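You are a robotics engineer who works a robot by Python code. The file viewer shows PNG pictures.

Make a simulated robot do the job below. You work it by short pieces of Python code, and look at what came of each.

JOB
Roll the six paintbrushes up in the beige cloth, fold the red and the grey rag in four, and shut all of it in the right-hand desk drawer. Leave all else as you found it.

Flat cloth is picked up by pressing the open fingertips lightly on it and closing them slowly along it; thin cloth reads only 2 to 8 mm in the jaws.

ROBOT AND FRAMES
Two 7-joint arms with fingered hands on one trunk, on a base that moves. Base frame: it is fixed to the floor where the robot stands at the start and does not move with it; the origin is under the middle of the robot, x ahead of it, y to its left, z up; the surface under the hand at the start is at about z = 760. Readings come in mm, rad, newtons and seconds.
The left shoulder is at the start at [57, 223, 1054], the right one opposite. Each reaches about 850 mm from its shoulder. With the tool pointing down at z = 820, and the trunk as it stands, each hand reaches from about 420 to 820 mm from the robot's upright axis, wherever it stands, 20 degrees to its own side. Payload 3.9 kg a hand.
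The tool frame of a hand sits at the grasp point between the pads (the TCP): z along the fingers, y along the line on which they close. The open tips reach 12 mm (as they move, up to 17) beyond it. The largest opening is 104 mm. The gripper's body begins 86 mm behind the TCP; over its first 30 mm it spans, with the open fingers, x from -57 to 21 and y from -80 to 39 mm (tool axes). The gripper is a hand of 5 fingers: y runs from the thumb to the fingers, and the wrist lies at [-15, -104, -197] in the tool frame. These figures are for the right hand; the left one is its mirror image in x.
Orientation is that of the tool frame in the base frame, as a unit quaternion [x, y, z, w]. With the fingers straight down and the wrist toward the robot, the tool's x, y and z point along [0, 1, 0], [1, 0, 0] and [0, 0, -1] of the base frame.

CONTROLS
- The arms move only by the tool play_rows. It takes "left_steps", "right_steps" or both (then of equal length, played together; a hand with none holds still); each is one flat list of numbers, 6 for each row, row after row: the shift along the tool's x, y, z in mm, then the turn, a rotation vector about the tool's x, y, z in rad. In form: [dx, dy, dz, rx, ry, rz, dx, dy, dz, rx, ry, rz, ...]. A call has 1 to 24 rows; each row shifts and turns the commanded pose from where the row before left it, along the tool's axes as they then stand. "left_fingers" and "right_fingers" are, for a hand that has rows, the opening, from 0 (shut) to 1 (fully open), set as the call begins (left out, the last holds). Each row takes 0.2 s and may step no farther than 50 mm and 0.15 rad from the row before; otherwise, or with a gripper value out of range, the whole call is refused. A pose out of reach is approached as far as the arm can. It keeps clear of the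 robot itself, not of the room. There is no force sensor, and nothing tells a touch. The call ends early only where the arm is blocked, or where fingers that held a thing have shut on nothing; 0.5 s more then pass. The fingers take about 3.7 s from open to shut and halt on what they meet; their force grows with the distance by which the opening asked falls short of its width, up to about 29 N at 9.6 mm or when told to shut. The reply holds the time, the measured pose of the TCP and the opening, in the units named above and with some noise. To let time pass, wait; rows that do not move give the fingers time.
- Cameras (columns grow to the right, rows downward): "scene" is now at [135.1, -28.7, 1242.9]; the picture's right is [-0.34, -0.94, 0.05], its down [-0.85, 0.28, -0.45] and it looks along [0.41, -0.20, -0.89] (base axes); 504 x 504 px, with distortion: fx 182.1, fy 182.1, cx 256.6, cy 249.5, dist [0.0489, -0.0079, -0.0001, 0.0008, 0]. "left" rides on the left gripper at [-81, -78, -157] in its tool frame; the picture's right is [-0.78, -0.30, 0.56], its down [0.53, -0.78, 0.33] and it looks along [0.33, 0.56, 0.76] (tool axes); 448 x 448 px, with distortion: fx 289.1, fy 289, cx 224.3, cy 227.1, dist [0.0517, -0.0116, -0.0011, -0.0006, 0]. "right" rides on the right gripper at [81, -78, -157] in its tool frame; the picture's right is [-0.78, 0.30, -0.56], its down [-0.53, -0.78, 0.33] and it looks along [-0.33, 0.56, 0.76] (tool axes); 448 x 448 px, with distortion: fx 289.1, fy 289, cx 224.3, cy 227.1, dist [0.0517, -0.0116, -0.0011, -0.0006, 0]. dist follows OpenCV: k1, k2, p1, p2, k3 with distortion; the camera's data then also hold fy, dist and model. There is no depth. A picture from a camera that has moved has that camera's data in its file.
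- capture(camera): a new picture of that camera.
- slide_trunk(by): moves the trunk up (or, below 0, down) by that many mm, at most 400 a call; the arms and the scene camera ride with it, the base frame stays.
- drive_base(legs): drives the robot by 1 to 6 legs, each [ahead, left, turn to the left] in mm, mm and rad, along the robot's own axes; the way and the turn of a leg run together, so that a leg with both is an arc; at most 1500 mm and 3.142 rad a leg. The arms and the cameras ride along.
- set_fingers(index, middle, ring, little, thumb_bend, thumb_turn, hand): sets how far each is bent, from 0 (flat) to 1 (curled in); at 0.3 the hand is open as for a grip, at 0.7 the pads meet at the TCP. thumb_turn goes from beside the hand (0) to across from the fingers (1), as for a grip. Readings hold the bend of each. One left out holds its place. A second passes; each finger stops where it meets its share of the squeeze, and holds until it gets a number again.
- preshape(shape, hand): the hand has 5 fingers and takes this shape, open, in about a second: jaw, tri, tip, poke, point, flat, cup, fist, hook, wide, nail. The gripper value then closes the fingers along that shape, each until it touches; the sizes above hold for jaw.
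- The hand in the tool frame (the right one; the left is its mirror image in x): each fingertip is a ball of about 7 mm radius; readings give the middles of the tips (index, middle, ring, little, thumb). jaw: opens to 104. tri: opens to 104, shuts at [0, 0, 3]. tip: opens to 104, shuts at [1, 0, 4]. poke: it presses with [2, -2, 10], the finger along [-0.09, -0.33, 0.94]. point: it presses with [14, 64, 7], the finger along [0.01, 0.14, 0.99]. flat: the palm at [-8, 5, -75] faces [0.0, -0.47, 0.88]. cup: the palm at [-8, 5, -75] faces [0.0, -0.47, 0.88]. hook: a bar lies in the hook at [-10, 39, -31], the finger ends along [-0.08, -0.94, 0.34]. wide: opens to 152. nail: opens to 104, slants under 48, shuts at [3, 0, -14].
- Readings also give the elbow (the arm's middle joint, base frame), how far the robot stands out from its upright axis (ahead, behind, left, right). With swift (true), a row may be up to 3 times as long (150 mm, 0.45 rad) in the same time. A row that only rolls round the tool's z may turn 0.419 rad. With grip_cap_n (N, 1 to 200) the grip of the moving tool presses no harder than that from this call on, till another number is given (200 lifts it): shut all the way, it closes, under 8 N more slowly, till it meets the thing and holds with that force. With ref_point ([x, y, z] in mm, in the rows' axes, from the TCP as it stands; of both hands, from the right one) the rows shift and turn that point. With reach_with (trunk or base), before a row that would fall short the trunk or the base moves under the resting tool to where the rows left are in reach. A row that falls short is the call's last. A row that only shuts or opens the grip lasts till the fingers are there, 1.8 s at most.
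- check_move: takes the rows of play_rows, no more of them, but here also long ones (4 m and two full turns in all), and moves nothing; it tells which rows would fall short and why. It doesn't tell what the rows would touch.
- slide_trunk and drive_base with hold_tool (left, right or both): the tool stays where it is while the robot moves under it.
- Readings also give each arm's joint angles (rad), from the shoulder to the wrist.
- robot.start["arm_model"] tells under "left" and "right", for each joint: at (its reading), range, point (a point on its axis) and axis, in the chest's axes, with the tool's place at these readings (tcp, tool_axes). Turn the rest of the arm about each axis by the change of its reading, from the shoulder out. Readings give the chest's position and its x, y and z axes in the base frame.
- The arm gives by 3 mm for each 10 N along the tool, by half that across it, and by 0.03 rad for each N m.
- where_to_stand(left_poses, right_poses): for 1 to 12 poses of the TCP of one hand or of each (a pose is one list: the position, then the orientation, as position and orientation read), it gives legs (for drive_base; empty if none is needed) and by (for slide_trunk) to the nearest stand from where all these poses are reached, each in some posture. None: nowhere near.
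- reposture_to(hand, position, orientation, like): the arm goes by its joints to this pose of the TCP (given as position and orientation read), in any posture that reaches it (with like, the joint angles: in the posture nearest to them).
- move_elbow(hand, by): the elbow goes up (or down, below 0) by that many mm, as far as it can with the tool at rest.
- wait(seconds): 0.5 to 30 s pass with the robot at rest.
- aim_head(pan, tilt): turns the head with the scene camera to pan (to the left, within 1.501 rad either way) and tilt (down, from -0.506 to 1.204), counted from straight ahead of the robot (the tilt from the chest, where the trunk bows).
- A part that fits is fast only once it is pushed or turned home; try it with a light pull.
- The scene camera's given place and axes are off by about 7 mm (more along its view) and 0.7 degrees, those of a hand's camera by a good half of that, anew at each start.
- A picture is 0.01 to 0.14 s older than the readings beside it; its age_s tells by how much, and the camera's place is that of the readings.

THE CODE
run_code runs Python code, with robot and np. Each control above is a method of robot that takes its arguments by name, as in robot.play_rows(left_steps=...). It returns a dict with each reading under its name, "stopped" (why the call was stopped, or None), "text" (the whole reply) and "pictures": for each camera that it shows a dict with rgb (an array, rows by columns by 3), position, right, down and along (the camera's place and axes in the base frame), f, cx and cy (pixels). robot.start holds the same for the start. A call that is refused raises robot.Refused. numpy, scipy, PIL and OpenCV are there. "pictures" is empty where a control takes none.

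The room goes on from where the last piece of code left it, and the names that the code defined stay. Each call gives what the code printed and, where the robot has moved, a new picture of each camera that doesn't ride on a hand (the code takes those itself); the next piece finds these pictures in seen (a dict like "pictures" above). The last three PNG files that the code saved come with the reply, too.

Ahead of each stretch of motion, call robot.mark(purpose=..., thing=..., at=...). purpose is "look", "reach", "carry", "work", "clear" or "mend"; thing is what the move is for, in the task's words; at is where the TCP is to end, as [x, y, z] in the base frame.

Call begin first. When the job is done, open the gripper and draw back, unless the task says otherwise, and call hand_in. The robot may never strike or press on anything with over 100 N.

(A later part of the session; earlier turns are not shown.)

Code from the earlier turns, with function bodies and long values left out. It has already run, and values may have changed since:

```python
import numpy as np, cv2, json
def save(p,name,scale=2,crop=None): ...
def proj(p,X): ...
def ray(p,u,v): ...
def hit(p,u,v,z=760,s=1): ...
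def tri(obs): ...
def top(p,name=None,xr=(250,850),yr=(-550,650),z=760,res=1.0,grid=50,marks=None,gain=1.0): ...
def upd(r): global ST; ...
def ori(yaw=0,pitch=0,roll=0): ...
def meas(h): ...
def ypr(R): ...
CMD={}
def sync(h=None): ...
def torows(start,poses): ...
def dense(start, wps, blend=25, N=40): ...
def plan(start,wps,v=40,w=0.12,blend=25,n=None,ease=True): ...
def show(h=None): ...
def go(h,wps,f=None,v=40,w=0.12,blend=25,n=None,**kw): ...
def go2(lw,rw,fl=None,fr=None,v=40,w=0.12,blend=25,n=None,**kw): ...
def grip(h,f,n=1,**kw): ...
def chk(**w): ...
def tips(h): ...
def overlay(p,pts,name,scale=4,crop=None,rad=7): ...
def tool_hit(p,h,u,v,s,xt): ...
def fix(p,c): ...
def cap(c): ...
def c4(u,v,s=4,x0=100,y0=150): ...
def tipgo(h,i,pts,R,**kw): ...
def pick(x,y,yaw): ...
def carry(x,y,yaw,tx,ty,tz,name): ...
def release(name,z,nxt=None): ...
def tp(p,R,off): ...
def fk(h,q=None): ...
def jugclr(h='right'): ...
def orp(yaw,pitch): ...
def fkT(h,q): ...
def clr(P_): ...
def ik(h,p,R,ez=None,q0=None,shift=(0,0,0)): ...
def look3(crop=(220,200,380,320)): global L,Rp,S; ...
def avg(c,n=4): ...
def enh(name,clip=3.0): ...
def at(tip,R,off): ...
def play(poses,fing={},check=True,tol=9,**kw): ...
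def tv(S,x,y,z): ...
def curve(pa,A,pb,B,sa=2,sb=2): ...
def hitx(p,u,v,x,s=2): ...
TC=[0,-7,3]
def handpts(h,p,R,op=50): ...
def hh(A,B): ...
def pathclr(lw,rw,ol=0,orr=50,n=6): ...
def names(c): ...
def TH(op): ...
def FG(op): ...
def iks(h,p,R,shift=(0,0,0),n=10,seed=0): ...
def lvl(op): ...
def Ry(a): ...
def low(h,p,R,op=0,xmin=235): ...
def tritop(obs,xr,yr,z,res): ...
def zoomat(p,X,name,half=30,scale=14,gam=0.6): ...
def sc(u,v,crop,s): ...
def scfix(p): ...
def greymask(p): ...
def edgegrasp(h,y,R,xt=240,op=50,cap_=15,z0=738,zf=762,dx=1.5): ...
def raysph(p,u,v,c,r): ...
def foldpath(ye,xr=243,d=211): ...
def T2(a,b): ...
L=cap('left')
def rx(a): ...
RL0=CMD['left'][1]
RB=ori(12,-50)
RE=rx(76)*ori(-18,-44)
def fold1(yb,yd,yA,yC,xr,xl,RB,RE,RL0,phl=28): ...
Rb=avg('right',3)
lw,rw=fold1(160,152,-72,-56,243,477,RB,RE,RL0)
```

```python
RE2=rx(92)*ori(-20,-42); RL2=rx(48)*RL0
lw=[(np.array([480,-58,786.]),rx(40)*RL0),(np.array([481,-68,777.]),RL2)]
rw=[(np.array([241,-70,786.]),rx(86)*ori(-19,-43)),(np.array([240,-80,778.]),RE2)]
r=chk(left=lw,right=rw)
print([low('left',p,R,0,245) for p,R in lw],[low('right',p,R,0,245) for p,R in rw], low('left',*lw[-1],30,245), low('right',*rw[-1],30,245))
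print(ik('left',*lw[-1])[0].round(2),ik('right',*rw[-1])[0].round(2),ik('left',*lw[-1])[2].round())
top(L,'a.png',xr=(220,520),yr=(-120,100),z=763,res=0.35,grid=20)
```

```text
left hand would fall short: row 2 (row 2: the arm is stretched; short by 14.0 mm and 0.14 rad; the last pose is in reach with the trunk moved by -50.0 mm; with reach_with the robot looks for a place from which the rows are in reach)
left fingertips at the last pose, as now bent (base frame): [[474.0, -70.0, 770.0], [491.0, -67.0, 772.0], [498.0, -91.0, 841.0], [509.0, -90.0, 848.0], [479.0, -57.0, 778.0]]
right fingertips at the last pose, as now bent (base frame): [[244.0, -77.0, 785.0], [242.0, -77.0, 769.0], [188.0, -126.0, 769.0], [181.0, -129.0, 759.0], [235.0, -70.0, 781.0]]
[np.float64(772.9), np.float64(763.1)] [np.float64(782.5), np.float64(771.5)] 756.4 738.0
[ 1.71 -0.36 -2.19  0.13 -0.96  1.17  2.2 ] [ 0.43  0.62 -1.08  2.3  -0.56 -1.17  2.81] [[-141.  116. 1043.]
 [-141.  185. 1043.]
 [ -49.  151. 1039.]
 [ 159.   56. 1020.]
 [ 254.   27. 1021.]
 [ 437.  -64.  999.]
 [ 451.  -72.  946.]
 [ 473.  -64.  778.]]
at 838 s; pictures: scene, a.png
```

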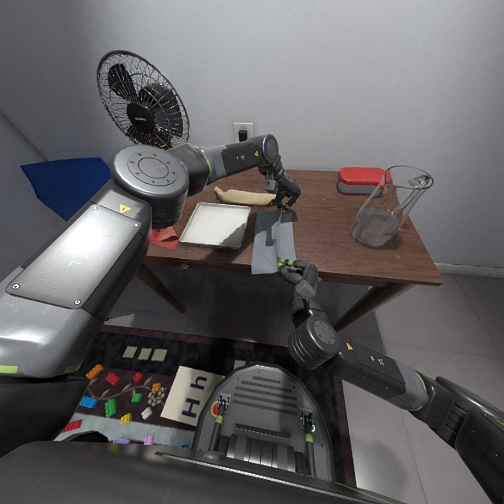

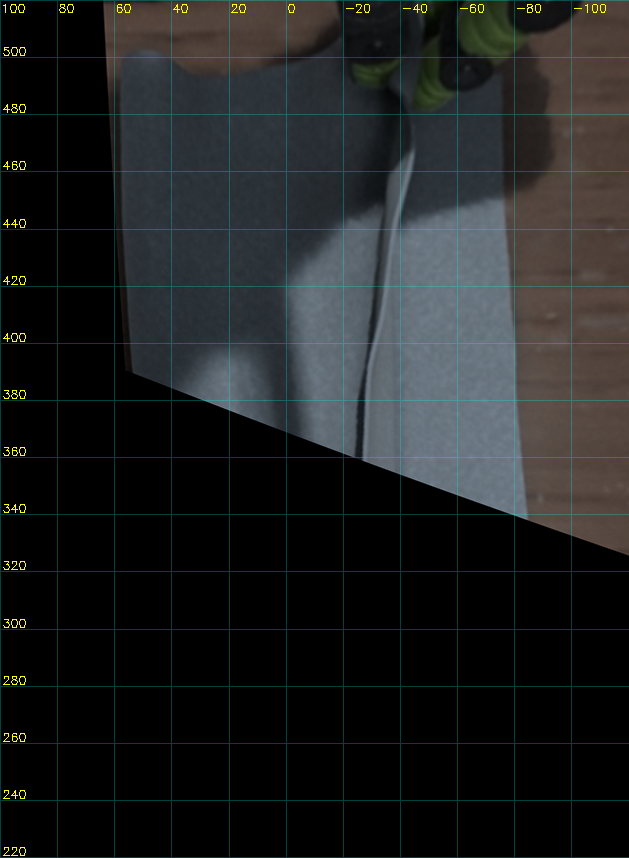

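```python
RE2=rx(84)*ori(-18,-44); RL2=rx(33)*RL0
lw=[(np.array([479,-57,786.]),rx(31)*RL0),(np.array([479,-66,778.]),RL2)]
rw=[(np.array([240,-70,788.]),rx(81)*ori(-18,-44)),(np.array([238,-80,781.]),RE2)]
r=chk(left=lw,right=rw)
print(low('left',*lw[-1],24,245), low('right',*rw[-1],24,248), RE2.apply([0,1,0]).round(2))
if 'fall short' not in r['text']:
    robot.mark(purpose='work',thing='first fold of the grey rag',at=[238,-80,781])
    go2(lw,rw,v=9,blend=8)
    show()
    look3((220,170,340,290))
```

```text
every row is in reach
left fingertips at the last pose, as now bent (base frame): [[472.0, -70.0, 772.0], [489.0, -66.0, 772.0], [496.0, -72.0, 846.0], [507.0, -69.0, 852.0], [477.0, -55.0, 776.0]]
right fingertips at the last pose, as now bent (base frame): [[242.0, -76.0, 788.0], [240.0, -79.0, 772.0], [185.0, -125.0, 777.0], [178.0, -129.0, 767.0], [233.0, -69.0, 782.0]]
763.3 759.9 [ 0.68 -0.71 -0.15]
left [479.1 -65.8 777.6] [-74.8  11.8   8.9] err [ 0.1  0.2 -0.4] open 0.0 elbow [173.0, 116.0, 1031.0] q [ 1.73 -0.16 -2.01  0.37 -0.89  1.01  2.16]
right [239.2 -79.7 780.8] [-46.2   8.5  73.3] err [ 1.2  0.3 -0.2] open 0.0 elbow [-58.0, -427.0, 775.0] q [ 0.47  0.58 -1.14  2.28 -0.63 -1.28  2.7 ]
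at 840 s; pictures: scene, a.png, b.png, c.png
```

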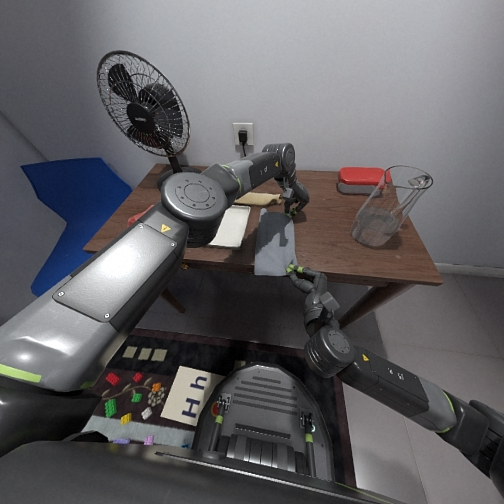

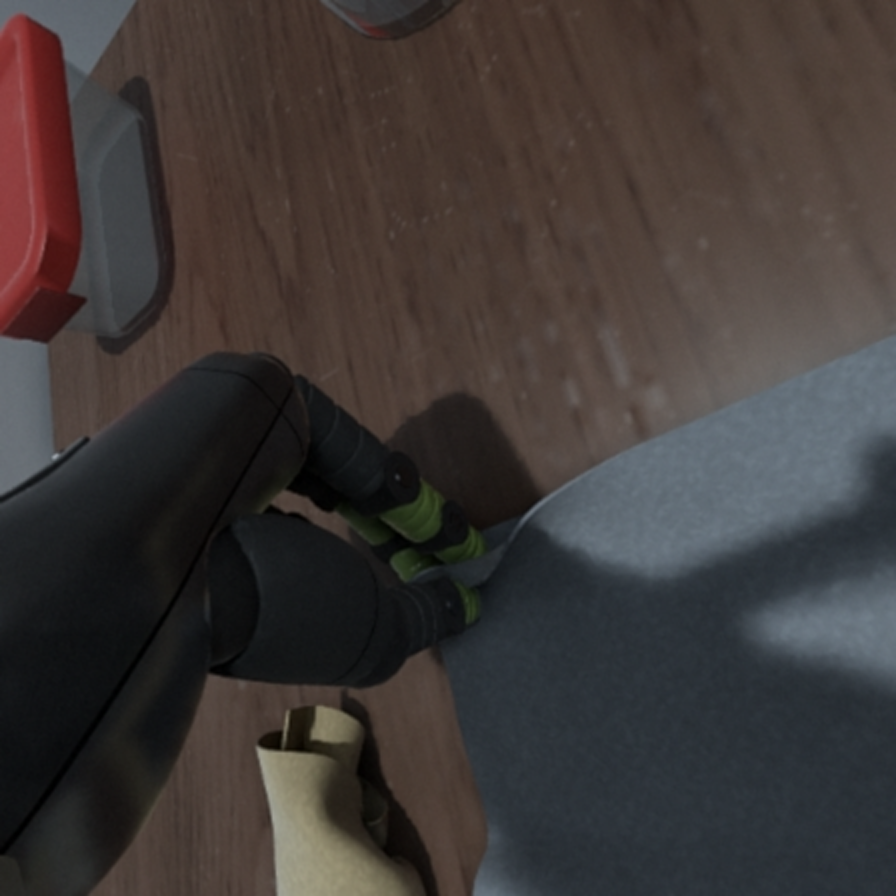

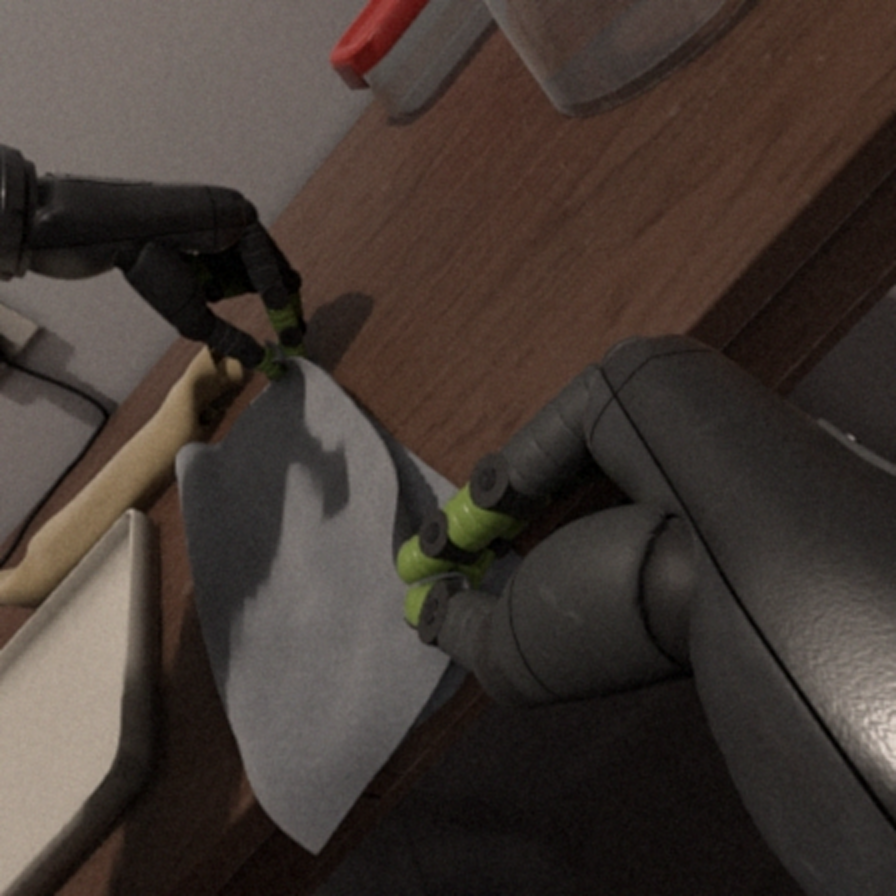

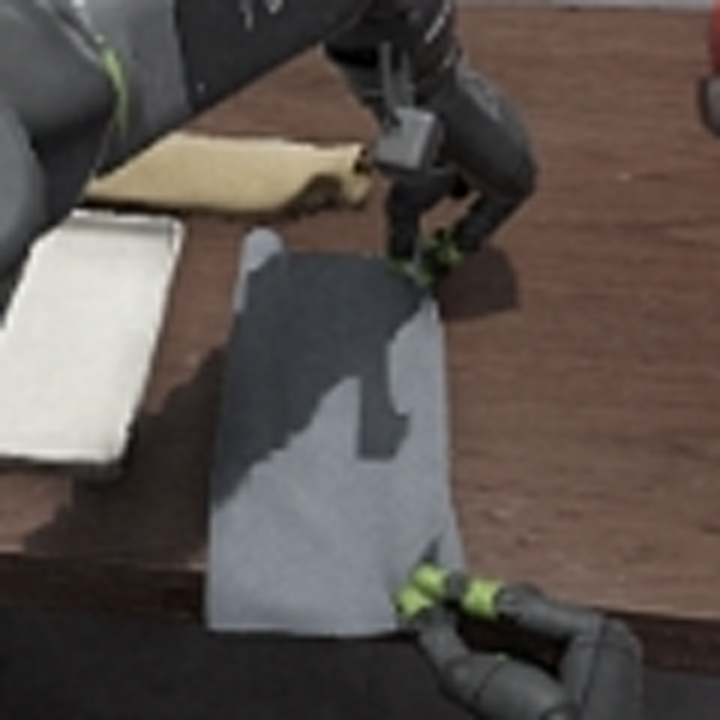

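```python
robot.mark(purpose='clear',thing='grey rag, folded once',at=[195,-110,800])
play({'left':[(np.array([479,-66,779.]),RL2)]*3,'right':[(np.array([237,-80,782.]),RE2)]*3},{'left':0.27,'right':0.22})
lw=[(np.array([481,-72,800.]),rx(28)*RL0),(np.array([470,-55,860.]),rx(15)*RL0)]
rw=[(np.array([218,-95,790.]),RE2),(np.array([190,-95,800.]),rx(55)*ori(-10,-46))]
go2(lw,rw,v=18,blend=12)
show()
Sa=avg('scene',6); La=avg('left',3); Ra=avg('right',3)
top(scfix(Sa),'a.png',xr=(200,530),yr=(-140,100),z=765,res=0.35,grid=20)
save(La,'b.png',2); save(Ra,'c.png',2)
```

```text
left [470.2 -54.5 859.5] [-75.   -5.3   3.9] err [ 0.2  0.5 -0.5] open 28.3 elbow [178.0, 220.0, 1056.0] q [ 1.79  0.17 -1.69  0.78 -0.95  0.94  2.24]
right [190.9 -94.5 799.7] [-44.  -18.2  58.2] err [ 0.9  0.5 -0.3] open 22.4 elbow [-55.0, -424.0, 773.0] q [ 0.49  0.57 -1.33  2.41 -0.89 -1.57  2.22]
at 843 s; pictures: scene, a.png, b.png, c.png
```

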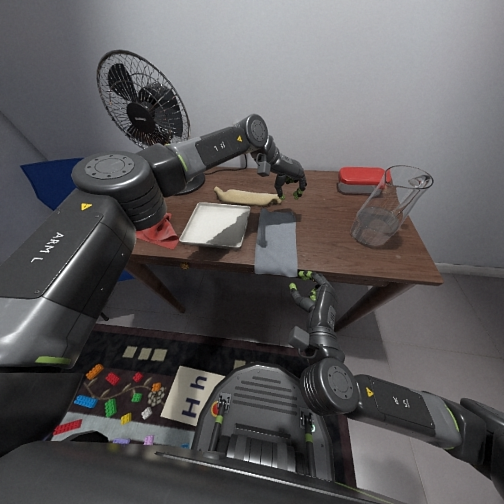

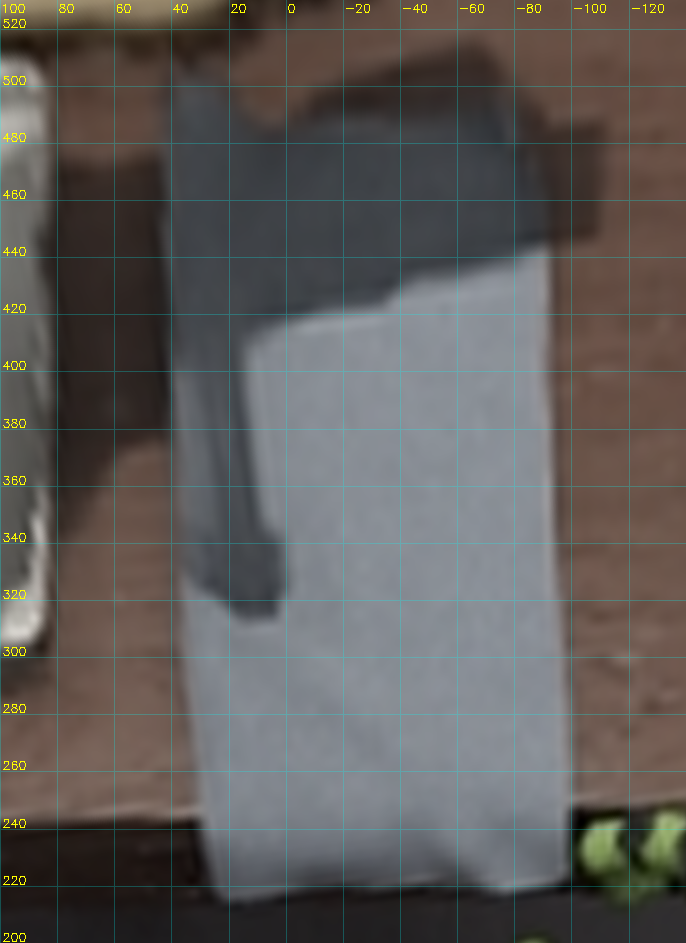

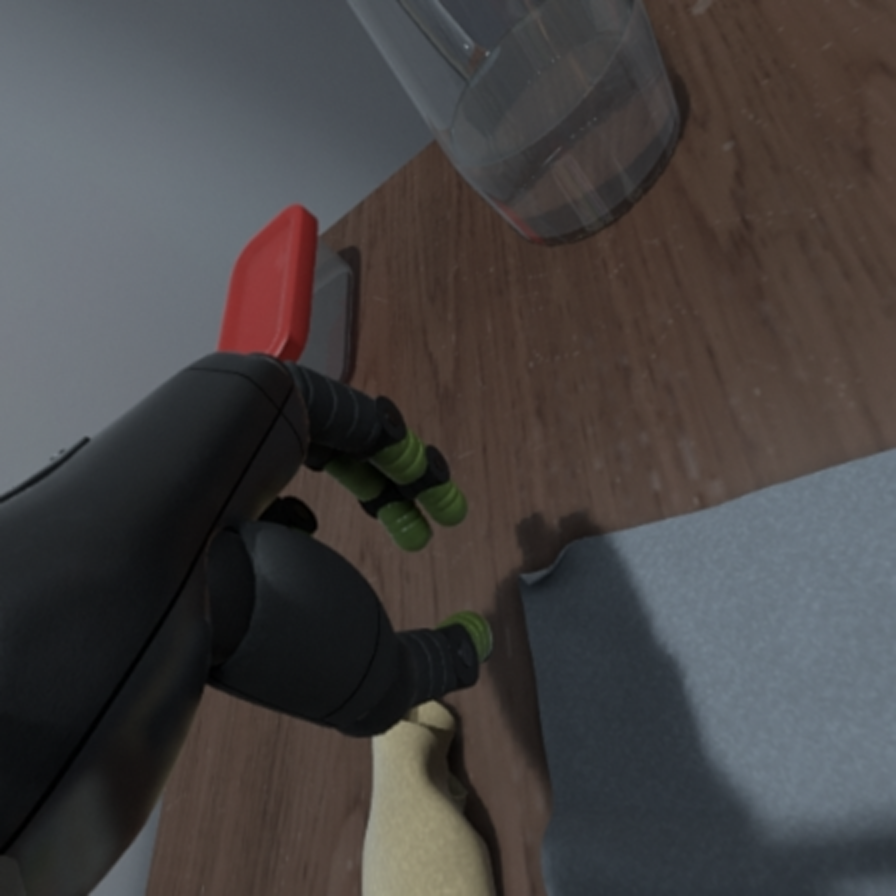

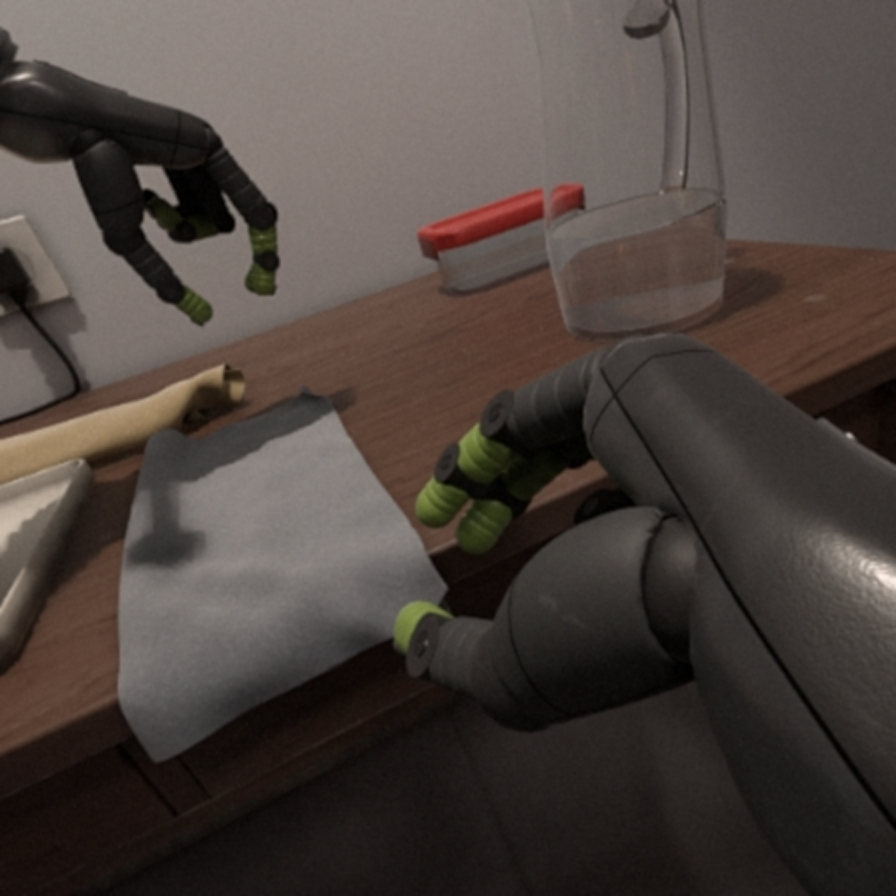

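```python
RB2=ori(3,-50)
pre=at([200,-20,733],RB2,TH(54))
lw=[(np.array([420,100,900.]),ori(-55,-10)),(np.array([290,300,900.]),ori(-10,-10))]
rw=[(np.array([185,-60,785.]),rx(25)*ori(0,-48)),pre]
r=chk(left=lw,right=rw)
q=None
for p,R in lw: q,e,P_=ik('left',p,R,q0=q); print(q.round(2),round(e,1),P_[3].round(),P_[5].round())
print(min(pathclr(lw,rw,30,50)))
if 'fall short' not in r['text']:
    robot.mark(purpose='reach',thing='near end of the grey rag strip',at=[float(v) for v in pre[0].round()])
    go2(lw,rw,fl=0.45,fr=0.53,v=40)
    show()
    Sa=avg('scene',6); La=avg('left',4); Ra=avg('right',4)
    save(Ra,'a.png',4,(70,130,330,390)); enh('a.png'); save(La,'b.png',2); save(Sa,'c.png',8,(110,180,230,280))
```

```text
every row is in reach
left fingertips at the last pose, as now bent (base frame): [[310.0, 289.0, 899.0], [313.0, 306.0, 899.0], [279.0, 328.0, 952.0], [278.0, 339.0, 959.0], [270.0, 304.0, 893.0]]
right fingertips at the last pose, as now bent (base frame): [[235.0, -9.0, 773.0], [236.0, -27.0, 773.0], [175.0, -46.0, 791.0], [170.0, -58.0, 794.0], [210.0, -19.0, 743.0]]
[ 1.98  0.75 -1.82  1.45 -1.08  0.73  2.71] 0.0 [ 106.  395. 1094.] [ 354.  221. 1076.]
[ 2.71  1.42 -2.56  1.82 -1.24  0.68  2.99] 92.7 [ -93.  507. 1082.] [ 199.  429. 1064.]
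241
left [290.4 300.8 899.8] [-10.2 -10.1  -0.1] err [ 0.4  0.8 -0.2] open 45.8 elbow [29.0, 311.0, 798.0] q [ 0.74  0.38  0.33  2.12 -2.53  1.95  3.  ]
right [220.8 -18.9 760.4] [  3.  -50.1   0.2] err [ 1.3  0.1 -0.6] open 54.6 elbow [15.0, -348.0, 771.0] q [ 0.71  0.33 -1.55  2.07 -0.98 -1.6   1.42]
at 848 s; pictures: scene, a.png, b.png, c.png
```

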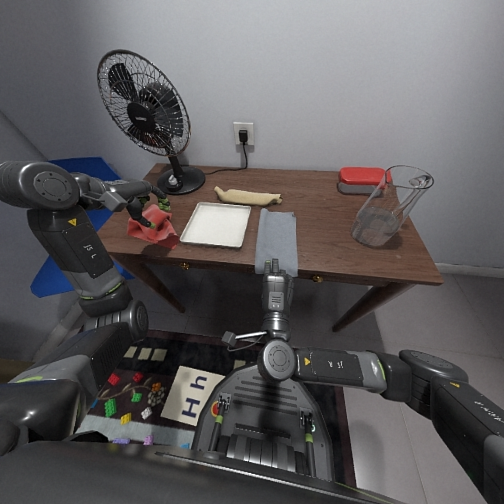

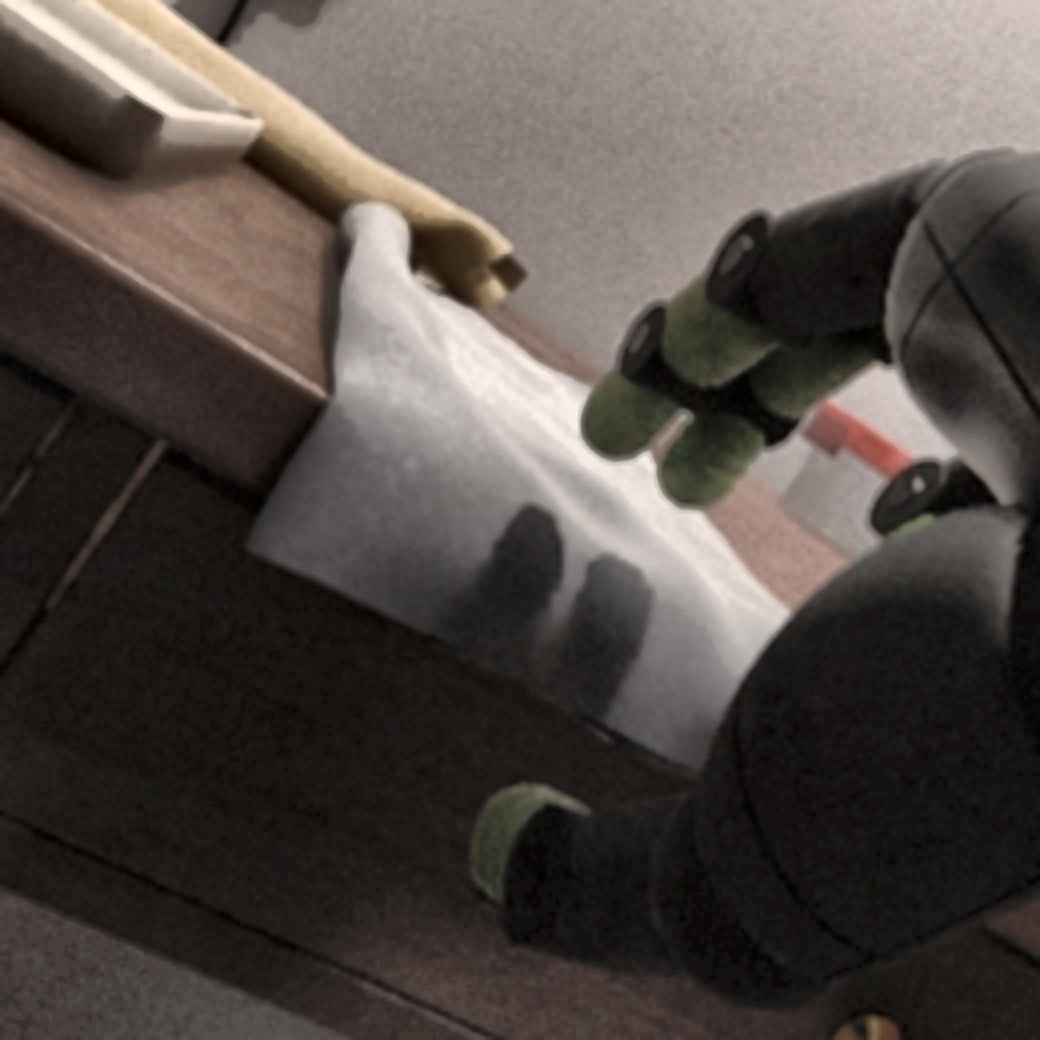

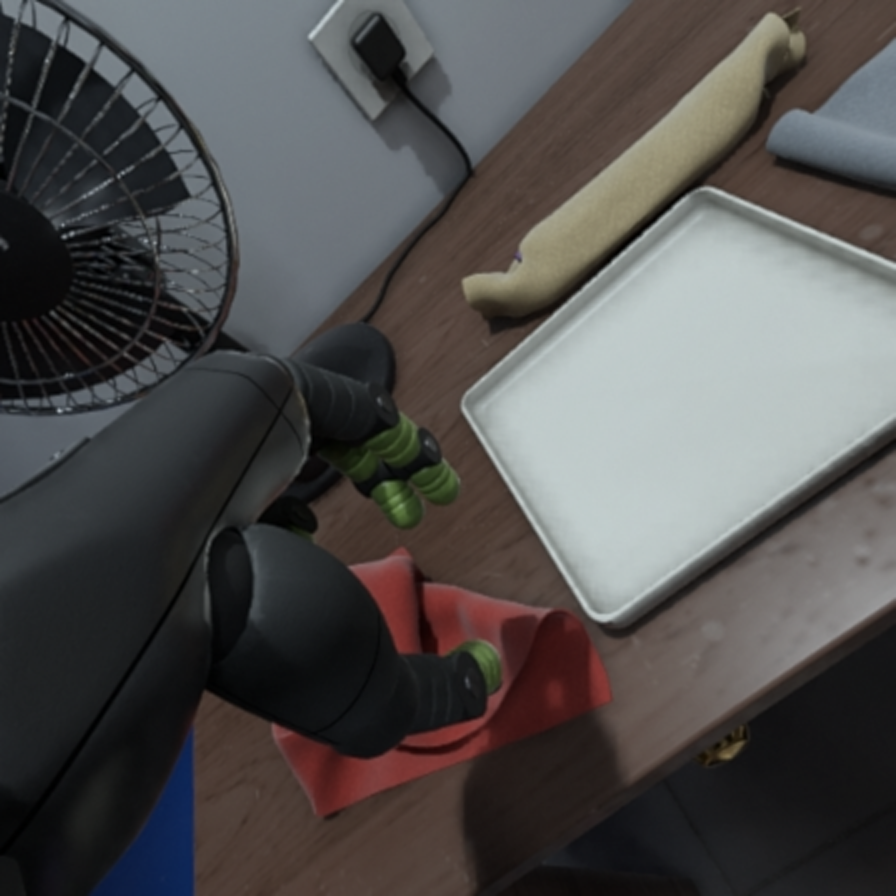

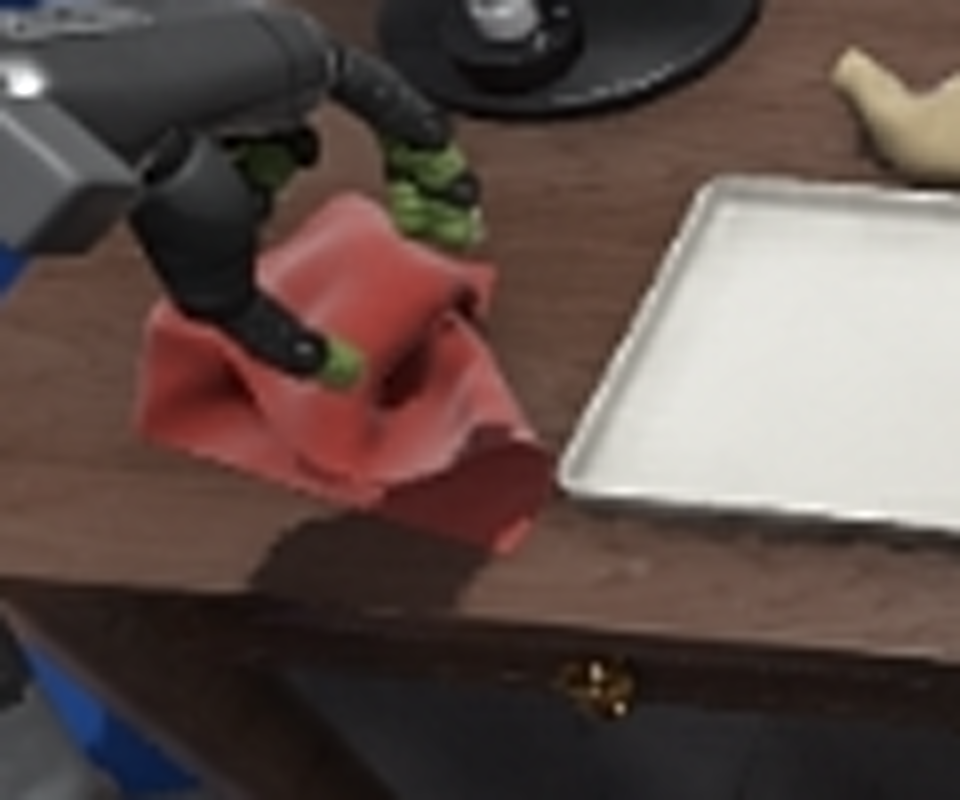

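```python
cr=(70,130,330,390)
for z in (740,744,748,752): print(z,[hit(Ra,*sc(u,v,cr,4),z).round(1).tolist() for u,v in [(247,548),(440,638),(600,735),(695,770)]])
print('edge',[hit(Ra,*sc(u,v,cr,4),760).round(1).tolist() for u,v in [(320,397),(150,288),(20,200)]])
top(scfix(Sa),'a.png',xr=(200,530),yr=(-140,100),z=763,res=0.35,grid=20)
top(La,'b.png',xr=(240,560),yr=(260,600),z=765,res=0.35,grid=20)
```

```text
740 [[227.4, 35.8, 740.0], [236.1, -0.6, 740.0], [234.6, -34.9, 740.0], [244.8, -60.2, 740.0]]
744 [[216.4, 36.9, 744.0], [224.5, 2.8, 744.0], [223.1, -29.4, 744.0], [232.7, -53.2, 744.0]]
748 [[205.3, 38.0, 748.0], [213.0, 6.1, 748.0], [211.7, -23.9, 748.0], [220.6, -46.1, 748.0]]
752 [[194.3, 39.1, 752.0], [201.4, 9.5, 752.0], [200.2, -18.4, 752.0], [208.5, -39.1, 752.0]]
edge [[256.0, 37.7, 760.0], [257.7, 71.1, 760.0], [262.2, 95.7, 760.0]]
at 848 s; pictures: a.png, b.png
```

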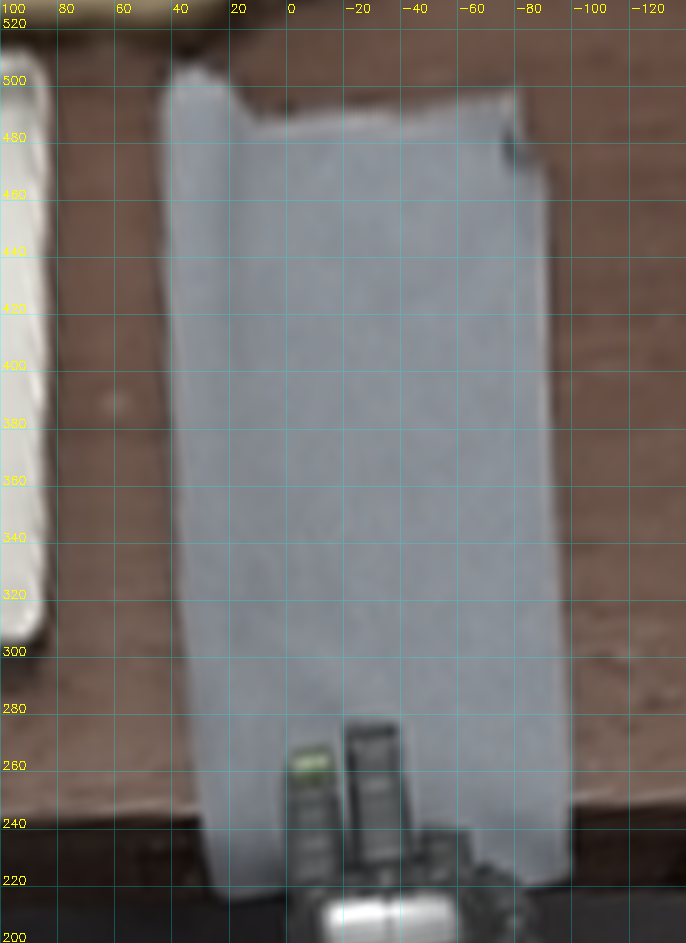

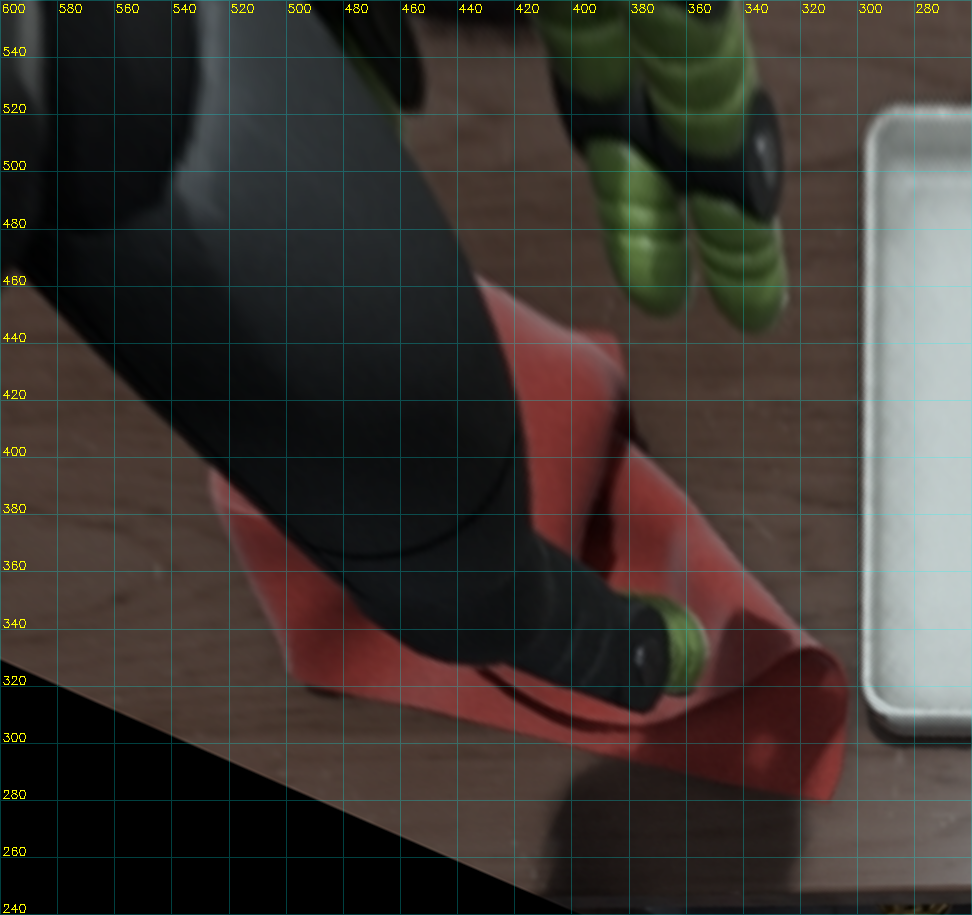

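```python
RB2=ori(2,-68)
a0=at([215,-24,722],RB2,TH(54)); a1=at([242,-24,724],RB2,TH(54)); a2=at([242,-24,752],RB2,TH(54)); gr=at([243,-24,762],RB2,TC)
F2=[(np.array([256,-24,800.]),ori(2,-58)),(np.array([305,-22,855.]),ori(2,-38)),(np.array([365,-20,878.]),ori(2,-18)),(np.array([422,-18,848.]),ori(2,-2)),(np.array([462,-17,803.]),ori(2,8)),(np.array([477,-17,783.]),ori(2,12))]
r=chk(right=[a0,a1,a2,gr]+F2)
if 'fall short' not in r['text']:
    robot.mark(purpose='reach',thing='near end of the grey rag strip',at=[float(v) for v in a2[0].round()])
    go('right',[a0,a1,at([242,-24,738],RB2,TH(54))],v=[14,9,6],blend=5)
    show('right'); print(tips('right'))
    Ra=avg('right',4); save(Ra,'a.png',4,(70,130,330,390)); enh('a.png')
```

```text
every row is in reach
right fingertips at the last pose, as now bent (base frame): [[510.0, -7.0, 772.0], [512.0, -25.0, 772.0], [484.0, -42.0, 839.0], [484.0, -53.0, 846.0], [442.0, -18.0, 788.0]]
right [252.6 -23.8 770.2] [  1.9 -67.9   0.2] err [ 0.7 -0.1 -0.4] open 54.6 elbow [23.0, -349.0, 777.0] q [ 0.74  0.33 -1.61  1.86 -1.27 -1.56  1.63]
[[268.9 -15.2 800.3]
 [270.1 -32.1 801. ]
 [198.1 -51.2 785.2]
 [192.9 -61.7 786.4]
 [241.6 -23.6 736.2]]
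at 850 s; pictures: scene, a.png
```

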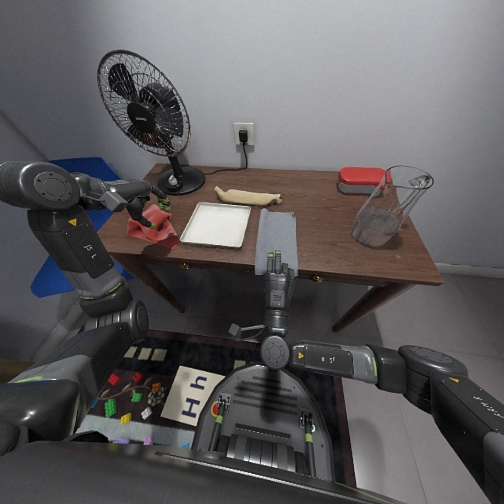

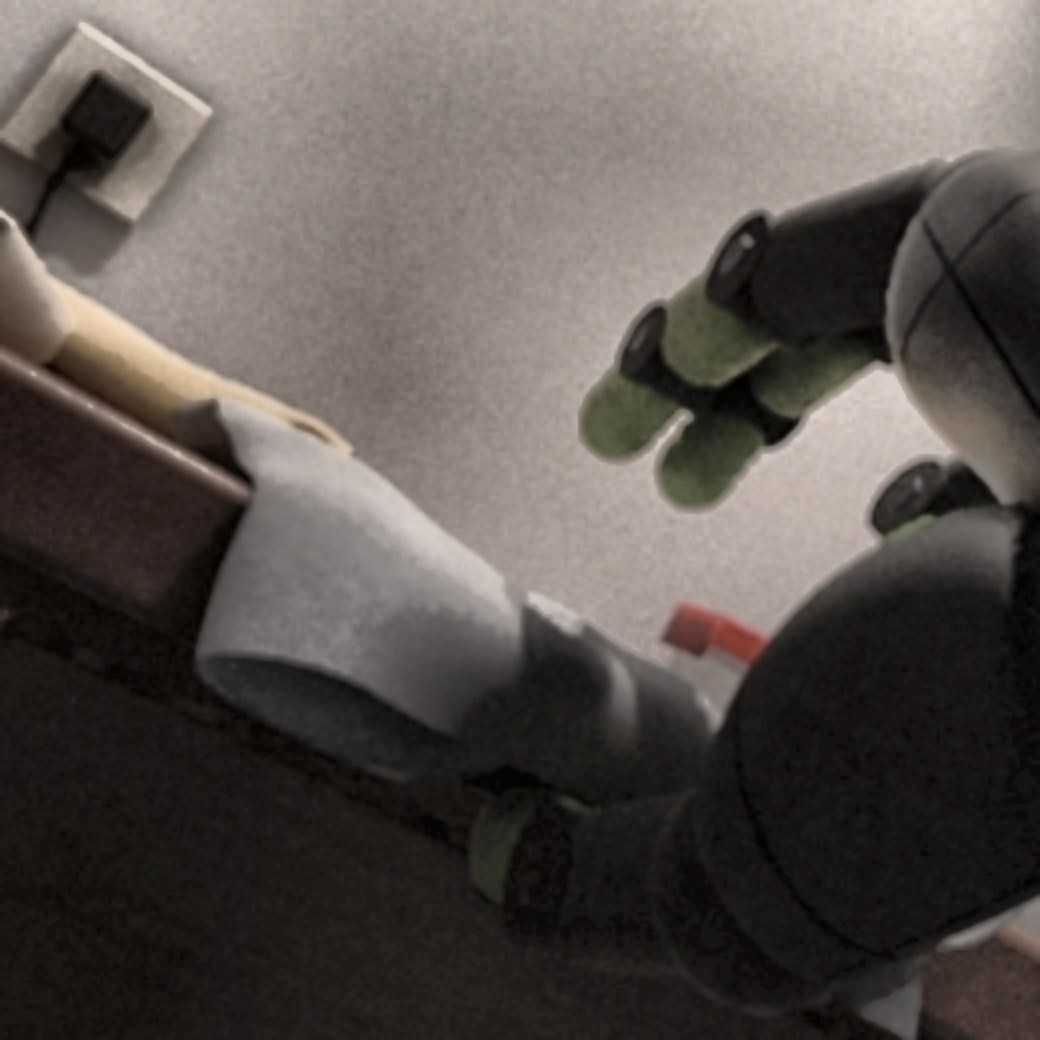

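```python
go('right',[a2],v=7)
p0=CMD['right'][0]; p1=gr[0]; n=8
play({'right':[(p0+(p1-p0)*min(1,(i+1)/n),RB2) for i in range(n+3)]},{'right':0},grip_cap_n=15)
T=tips('right'); show('right'); print(T, np.linalg.norm(T[:2]-T[4],axis=1))
Ra=avg('right',4); save(Ra,'a.png',4,(70,130,330,390)); enh('a.png')
```

```text
right [243.1 -23.9 769.1] [  1.7 -67.9   0.5] err [ 0.3  0.1 -0.5] open 0.0 elbow [20.0, -349.0, 775.0] q [ 0.74  0.33 -1.63  1.87 -1.29 -1.58  1.63]
[[247.6 -15.  770.9]
 [248.7 -33.6 768.3]
 [186.2 -51.5 785.6]
 [180.2 -62.5 787. ]
 [243.  -26.2 758. ]] [17.69208863 13.90467547]
at 854 s; pictures: scene, a.png
```

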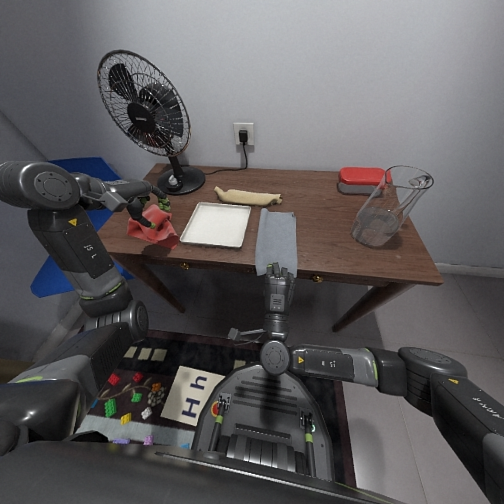

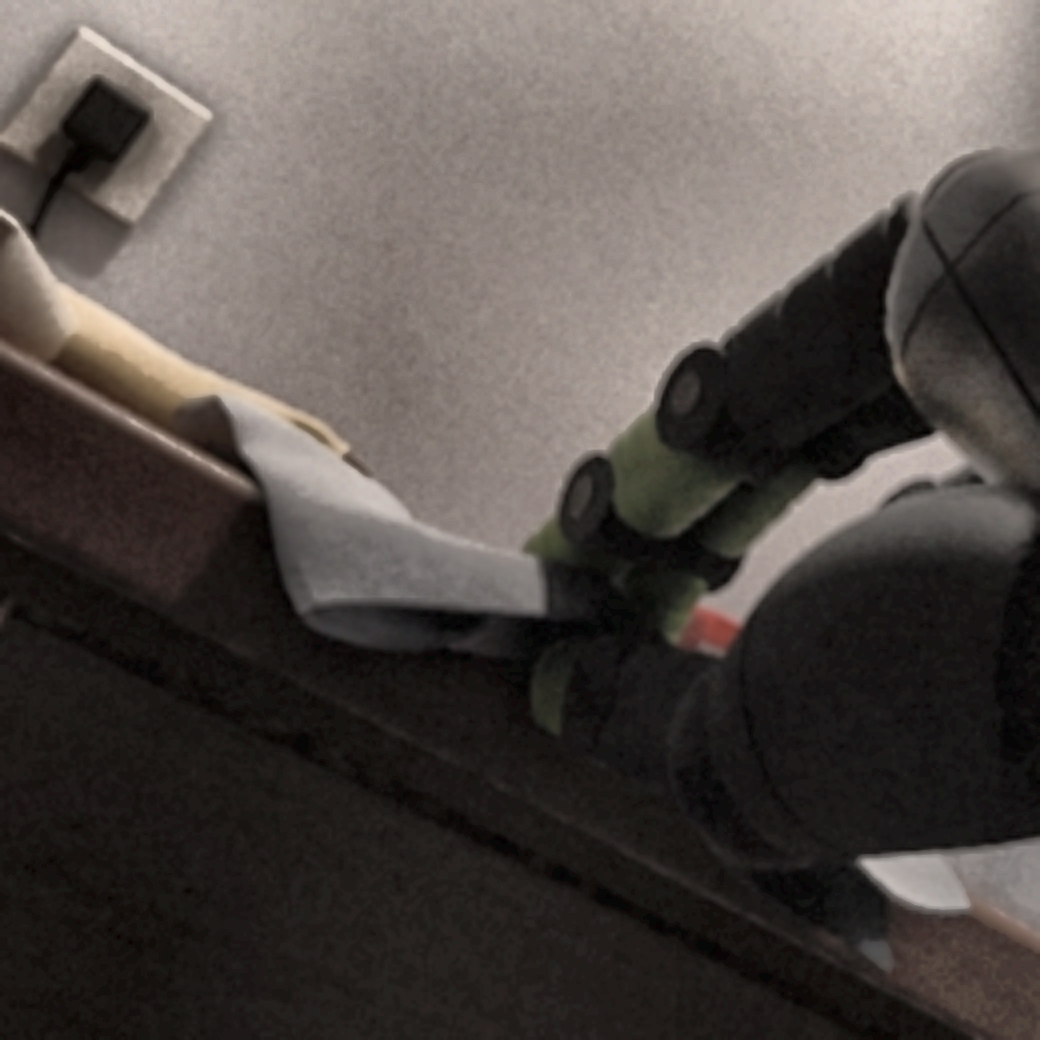

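```python
robot.mark(purpose='work',thing='second fold of the grey rag',at=[345,-21,872])
go('right',[(np.array([247,-24,785.]),ori(2,-64)),(np.array([262,-24,818.]),ori(2,-54)),(np.array([300,-22,858.]),ori(2,-38)),(np.array([345,-21,878.]),ori(2,-22))],v=15,blend=20)
T=tips('right'); show('right'); print(T, np.linalg.norm(T[:2]-T[4],axis=1))
look3((220,170,340,290))
```

```text
right [345.3 -21.3 877.8] [  2.3 -22.1  -0. ] err [ 0.3 -0.3 -0.2] open 0.0 elbow [116.0, -291.0, 850.0] q [ 1.08  0.14 -0.96  1.94 -0.01 -1.73  0.94]
[[349.6 -11.8 874.7]
 [349.5 -28.9 873.3]
 [316.9 -48.  936.2]
 [315.8 -59.3 941.1]
 [337.7 -23.  869.8]] [17.06048065 13.6491758 ]
at 858 s; pictures: scene, a.png, b.png, c.png
```

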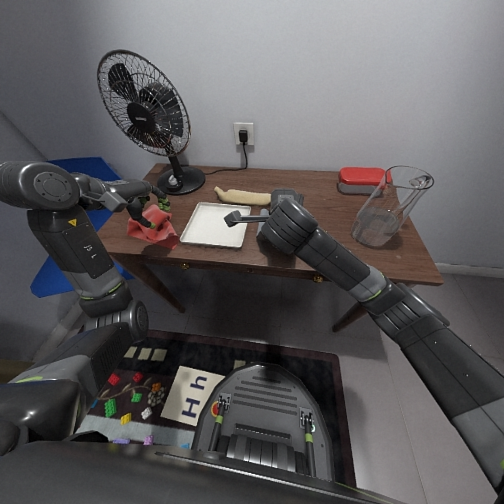

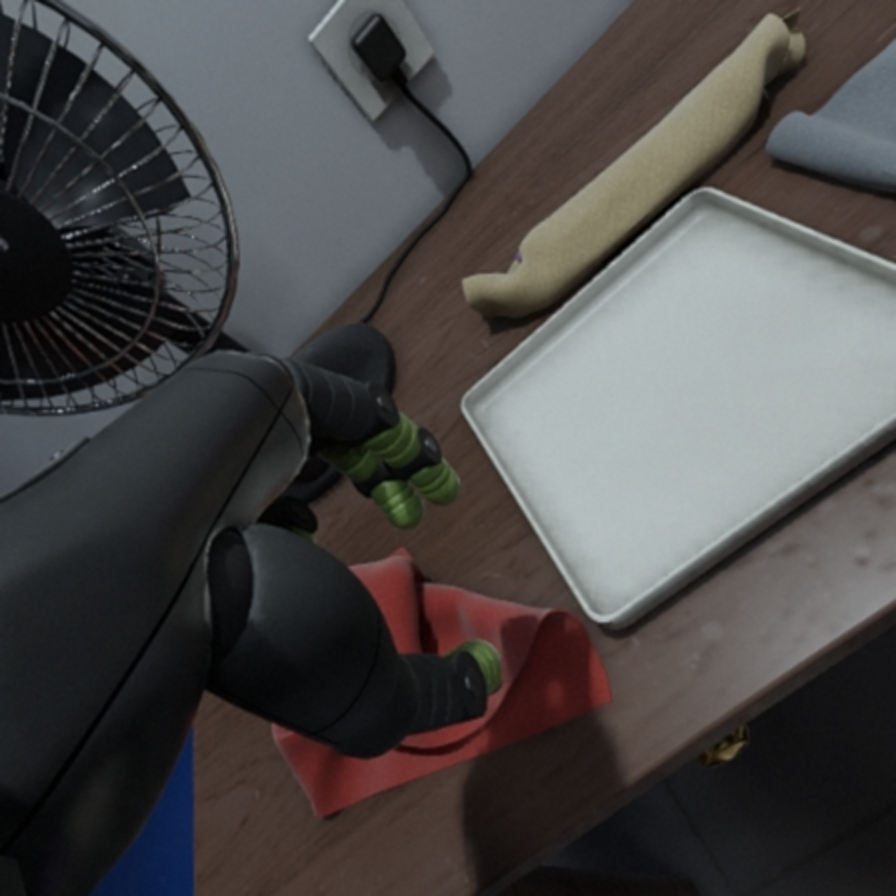

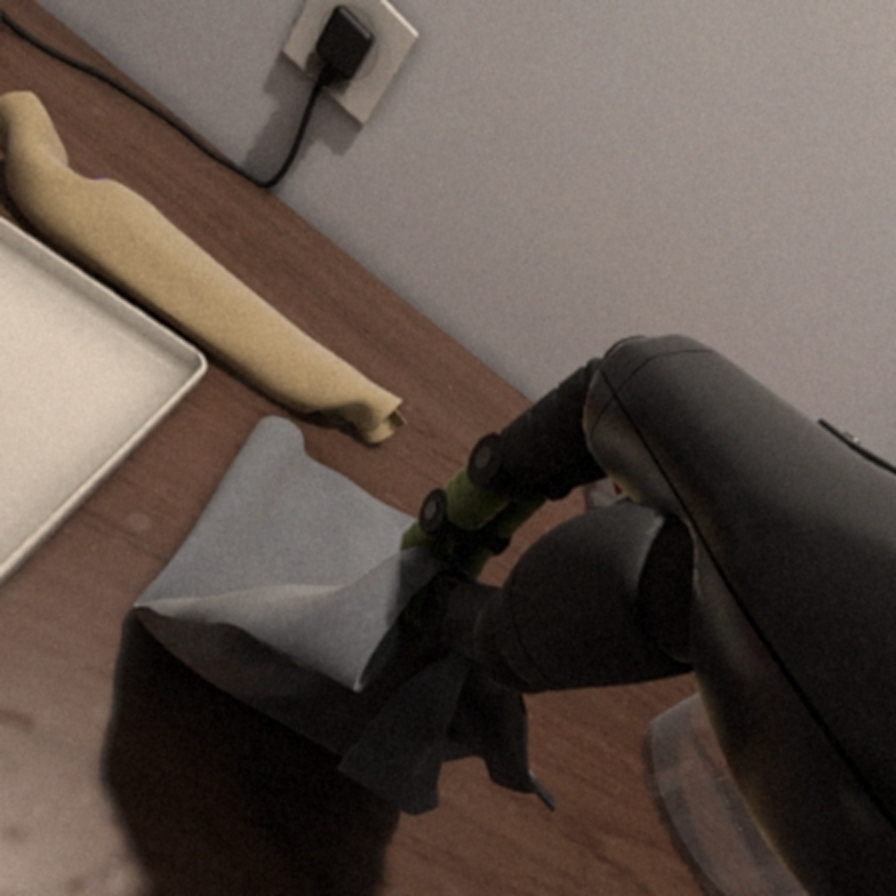

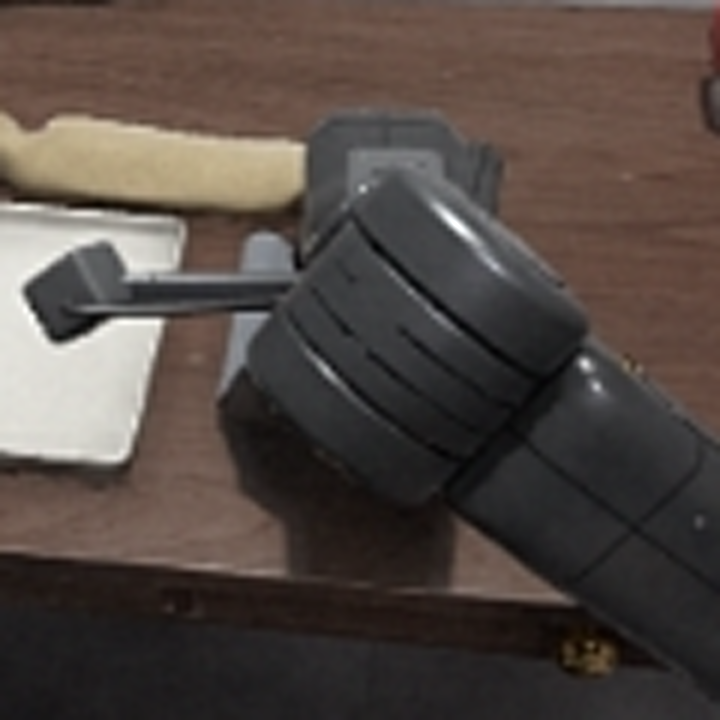

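```python
robot.mark(purpose='work',thing='second fold of the grey rag',at=[462,-17,803])
go('right',[(np.array([390,-19,872.]),ori(2,-8)),(np.array([432,-18,840.]),ori(2,4)),(np.array([462,-17,803.]),ori(2,12))],v=15,blend=20)
T=tips('right'); show('right'); print(np.linalg.norm(T[:2]-T[4],axis=1), jugclr())
look3((220,170,340,290))
```

```text
right [462.5 -16.9 802.3] [ 2.3 11.8 -0.2] err [ 0.5  0.1 -0.7] open 0.0 elbow [168.0, -225.0, 961.0] q [ 1.46 -0.06 -0.99  0.84  0.66 -1.44  0.69]
[17.03232221 13.60661604] (114, array([ 270., -155.,  970.]))
at 861 s; pictures: scene, a.png, b.png, c.png
```

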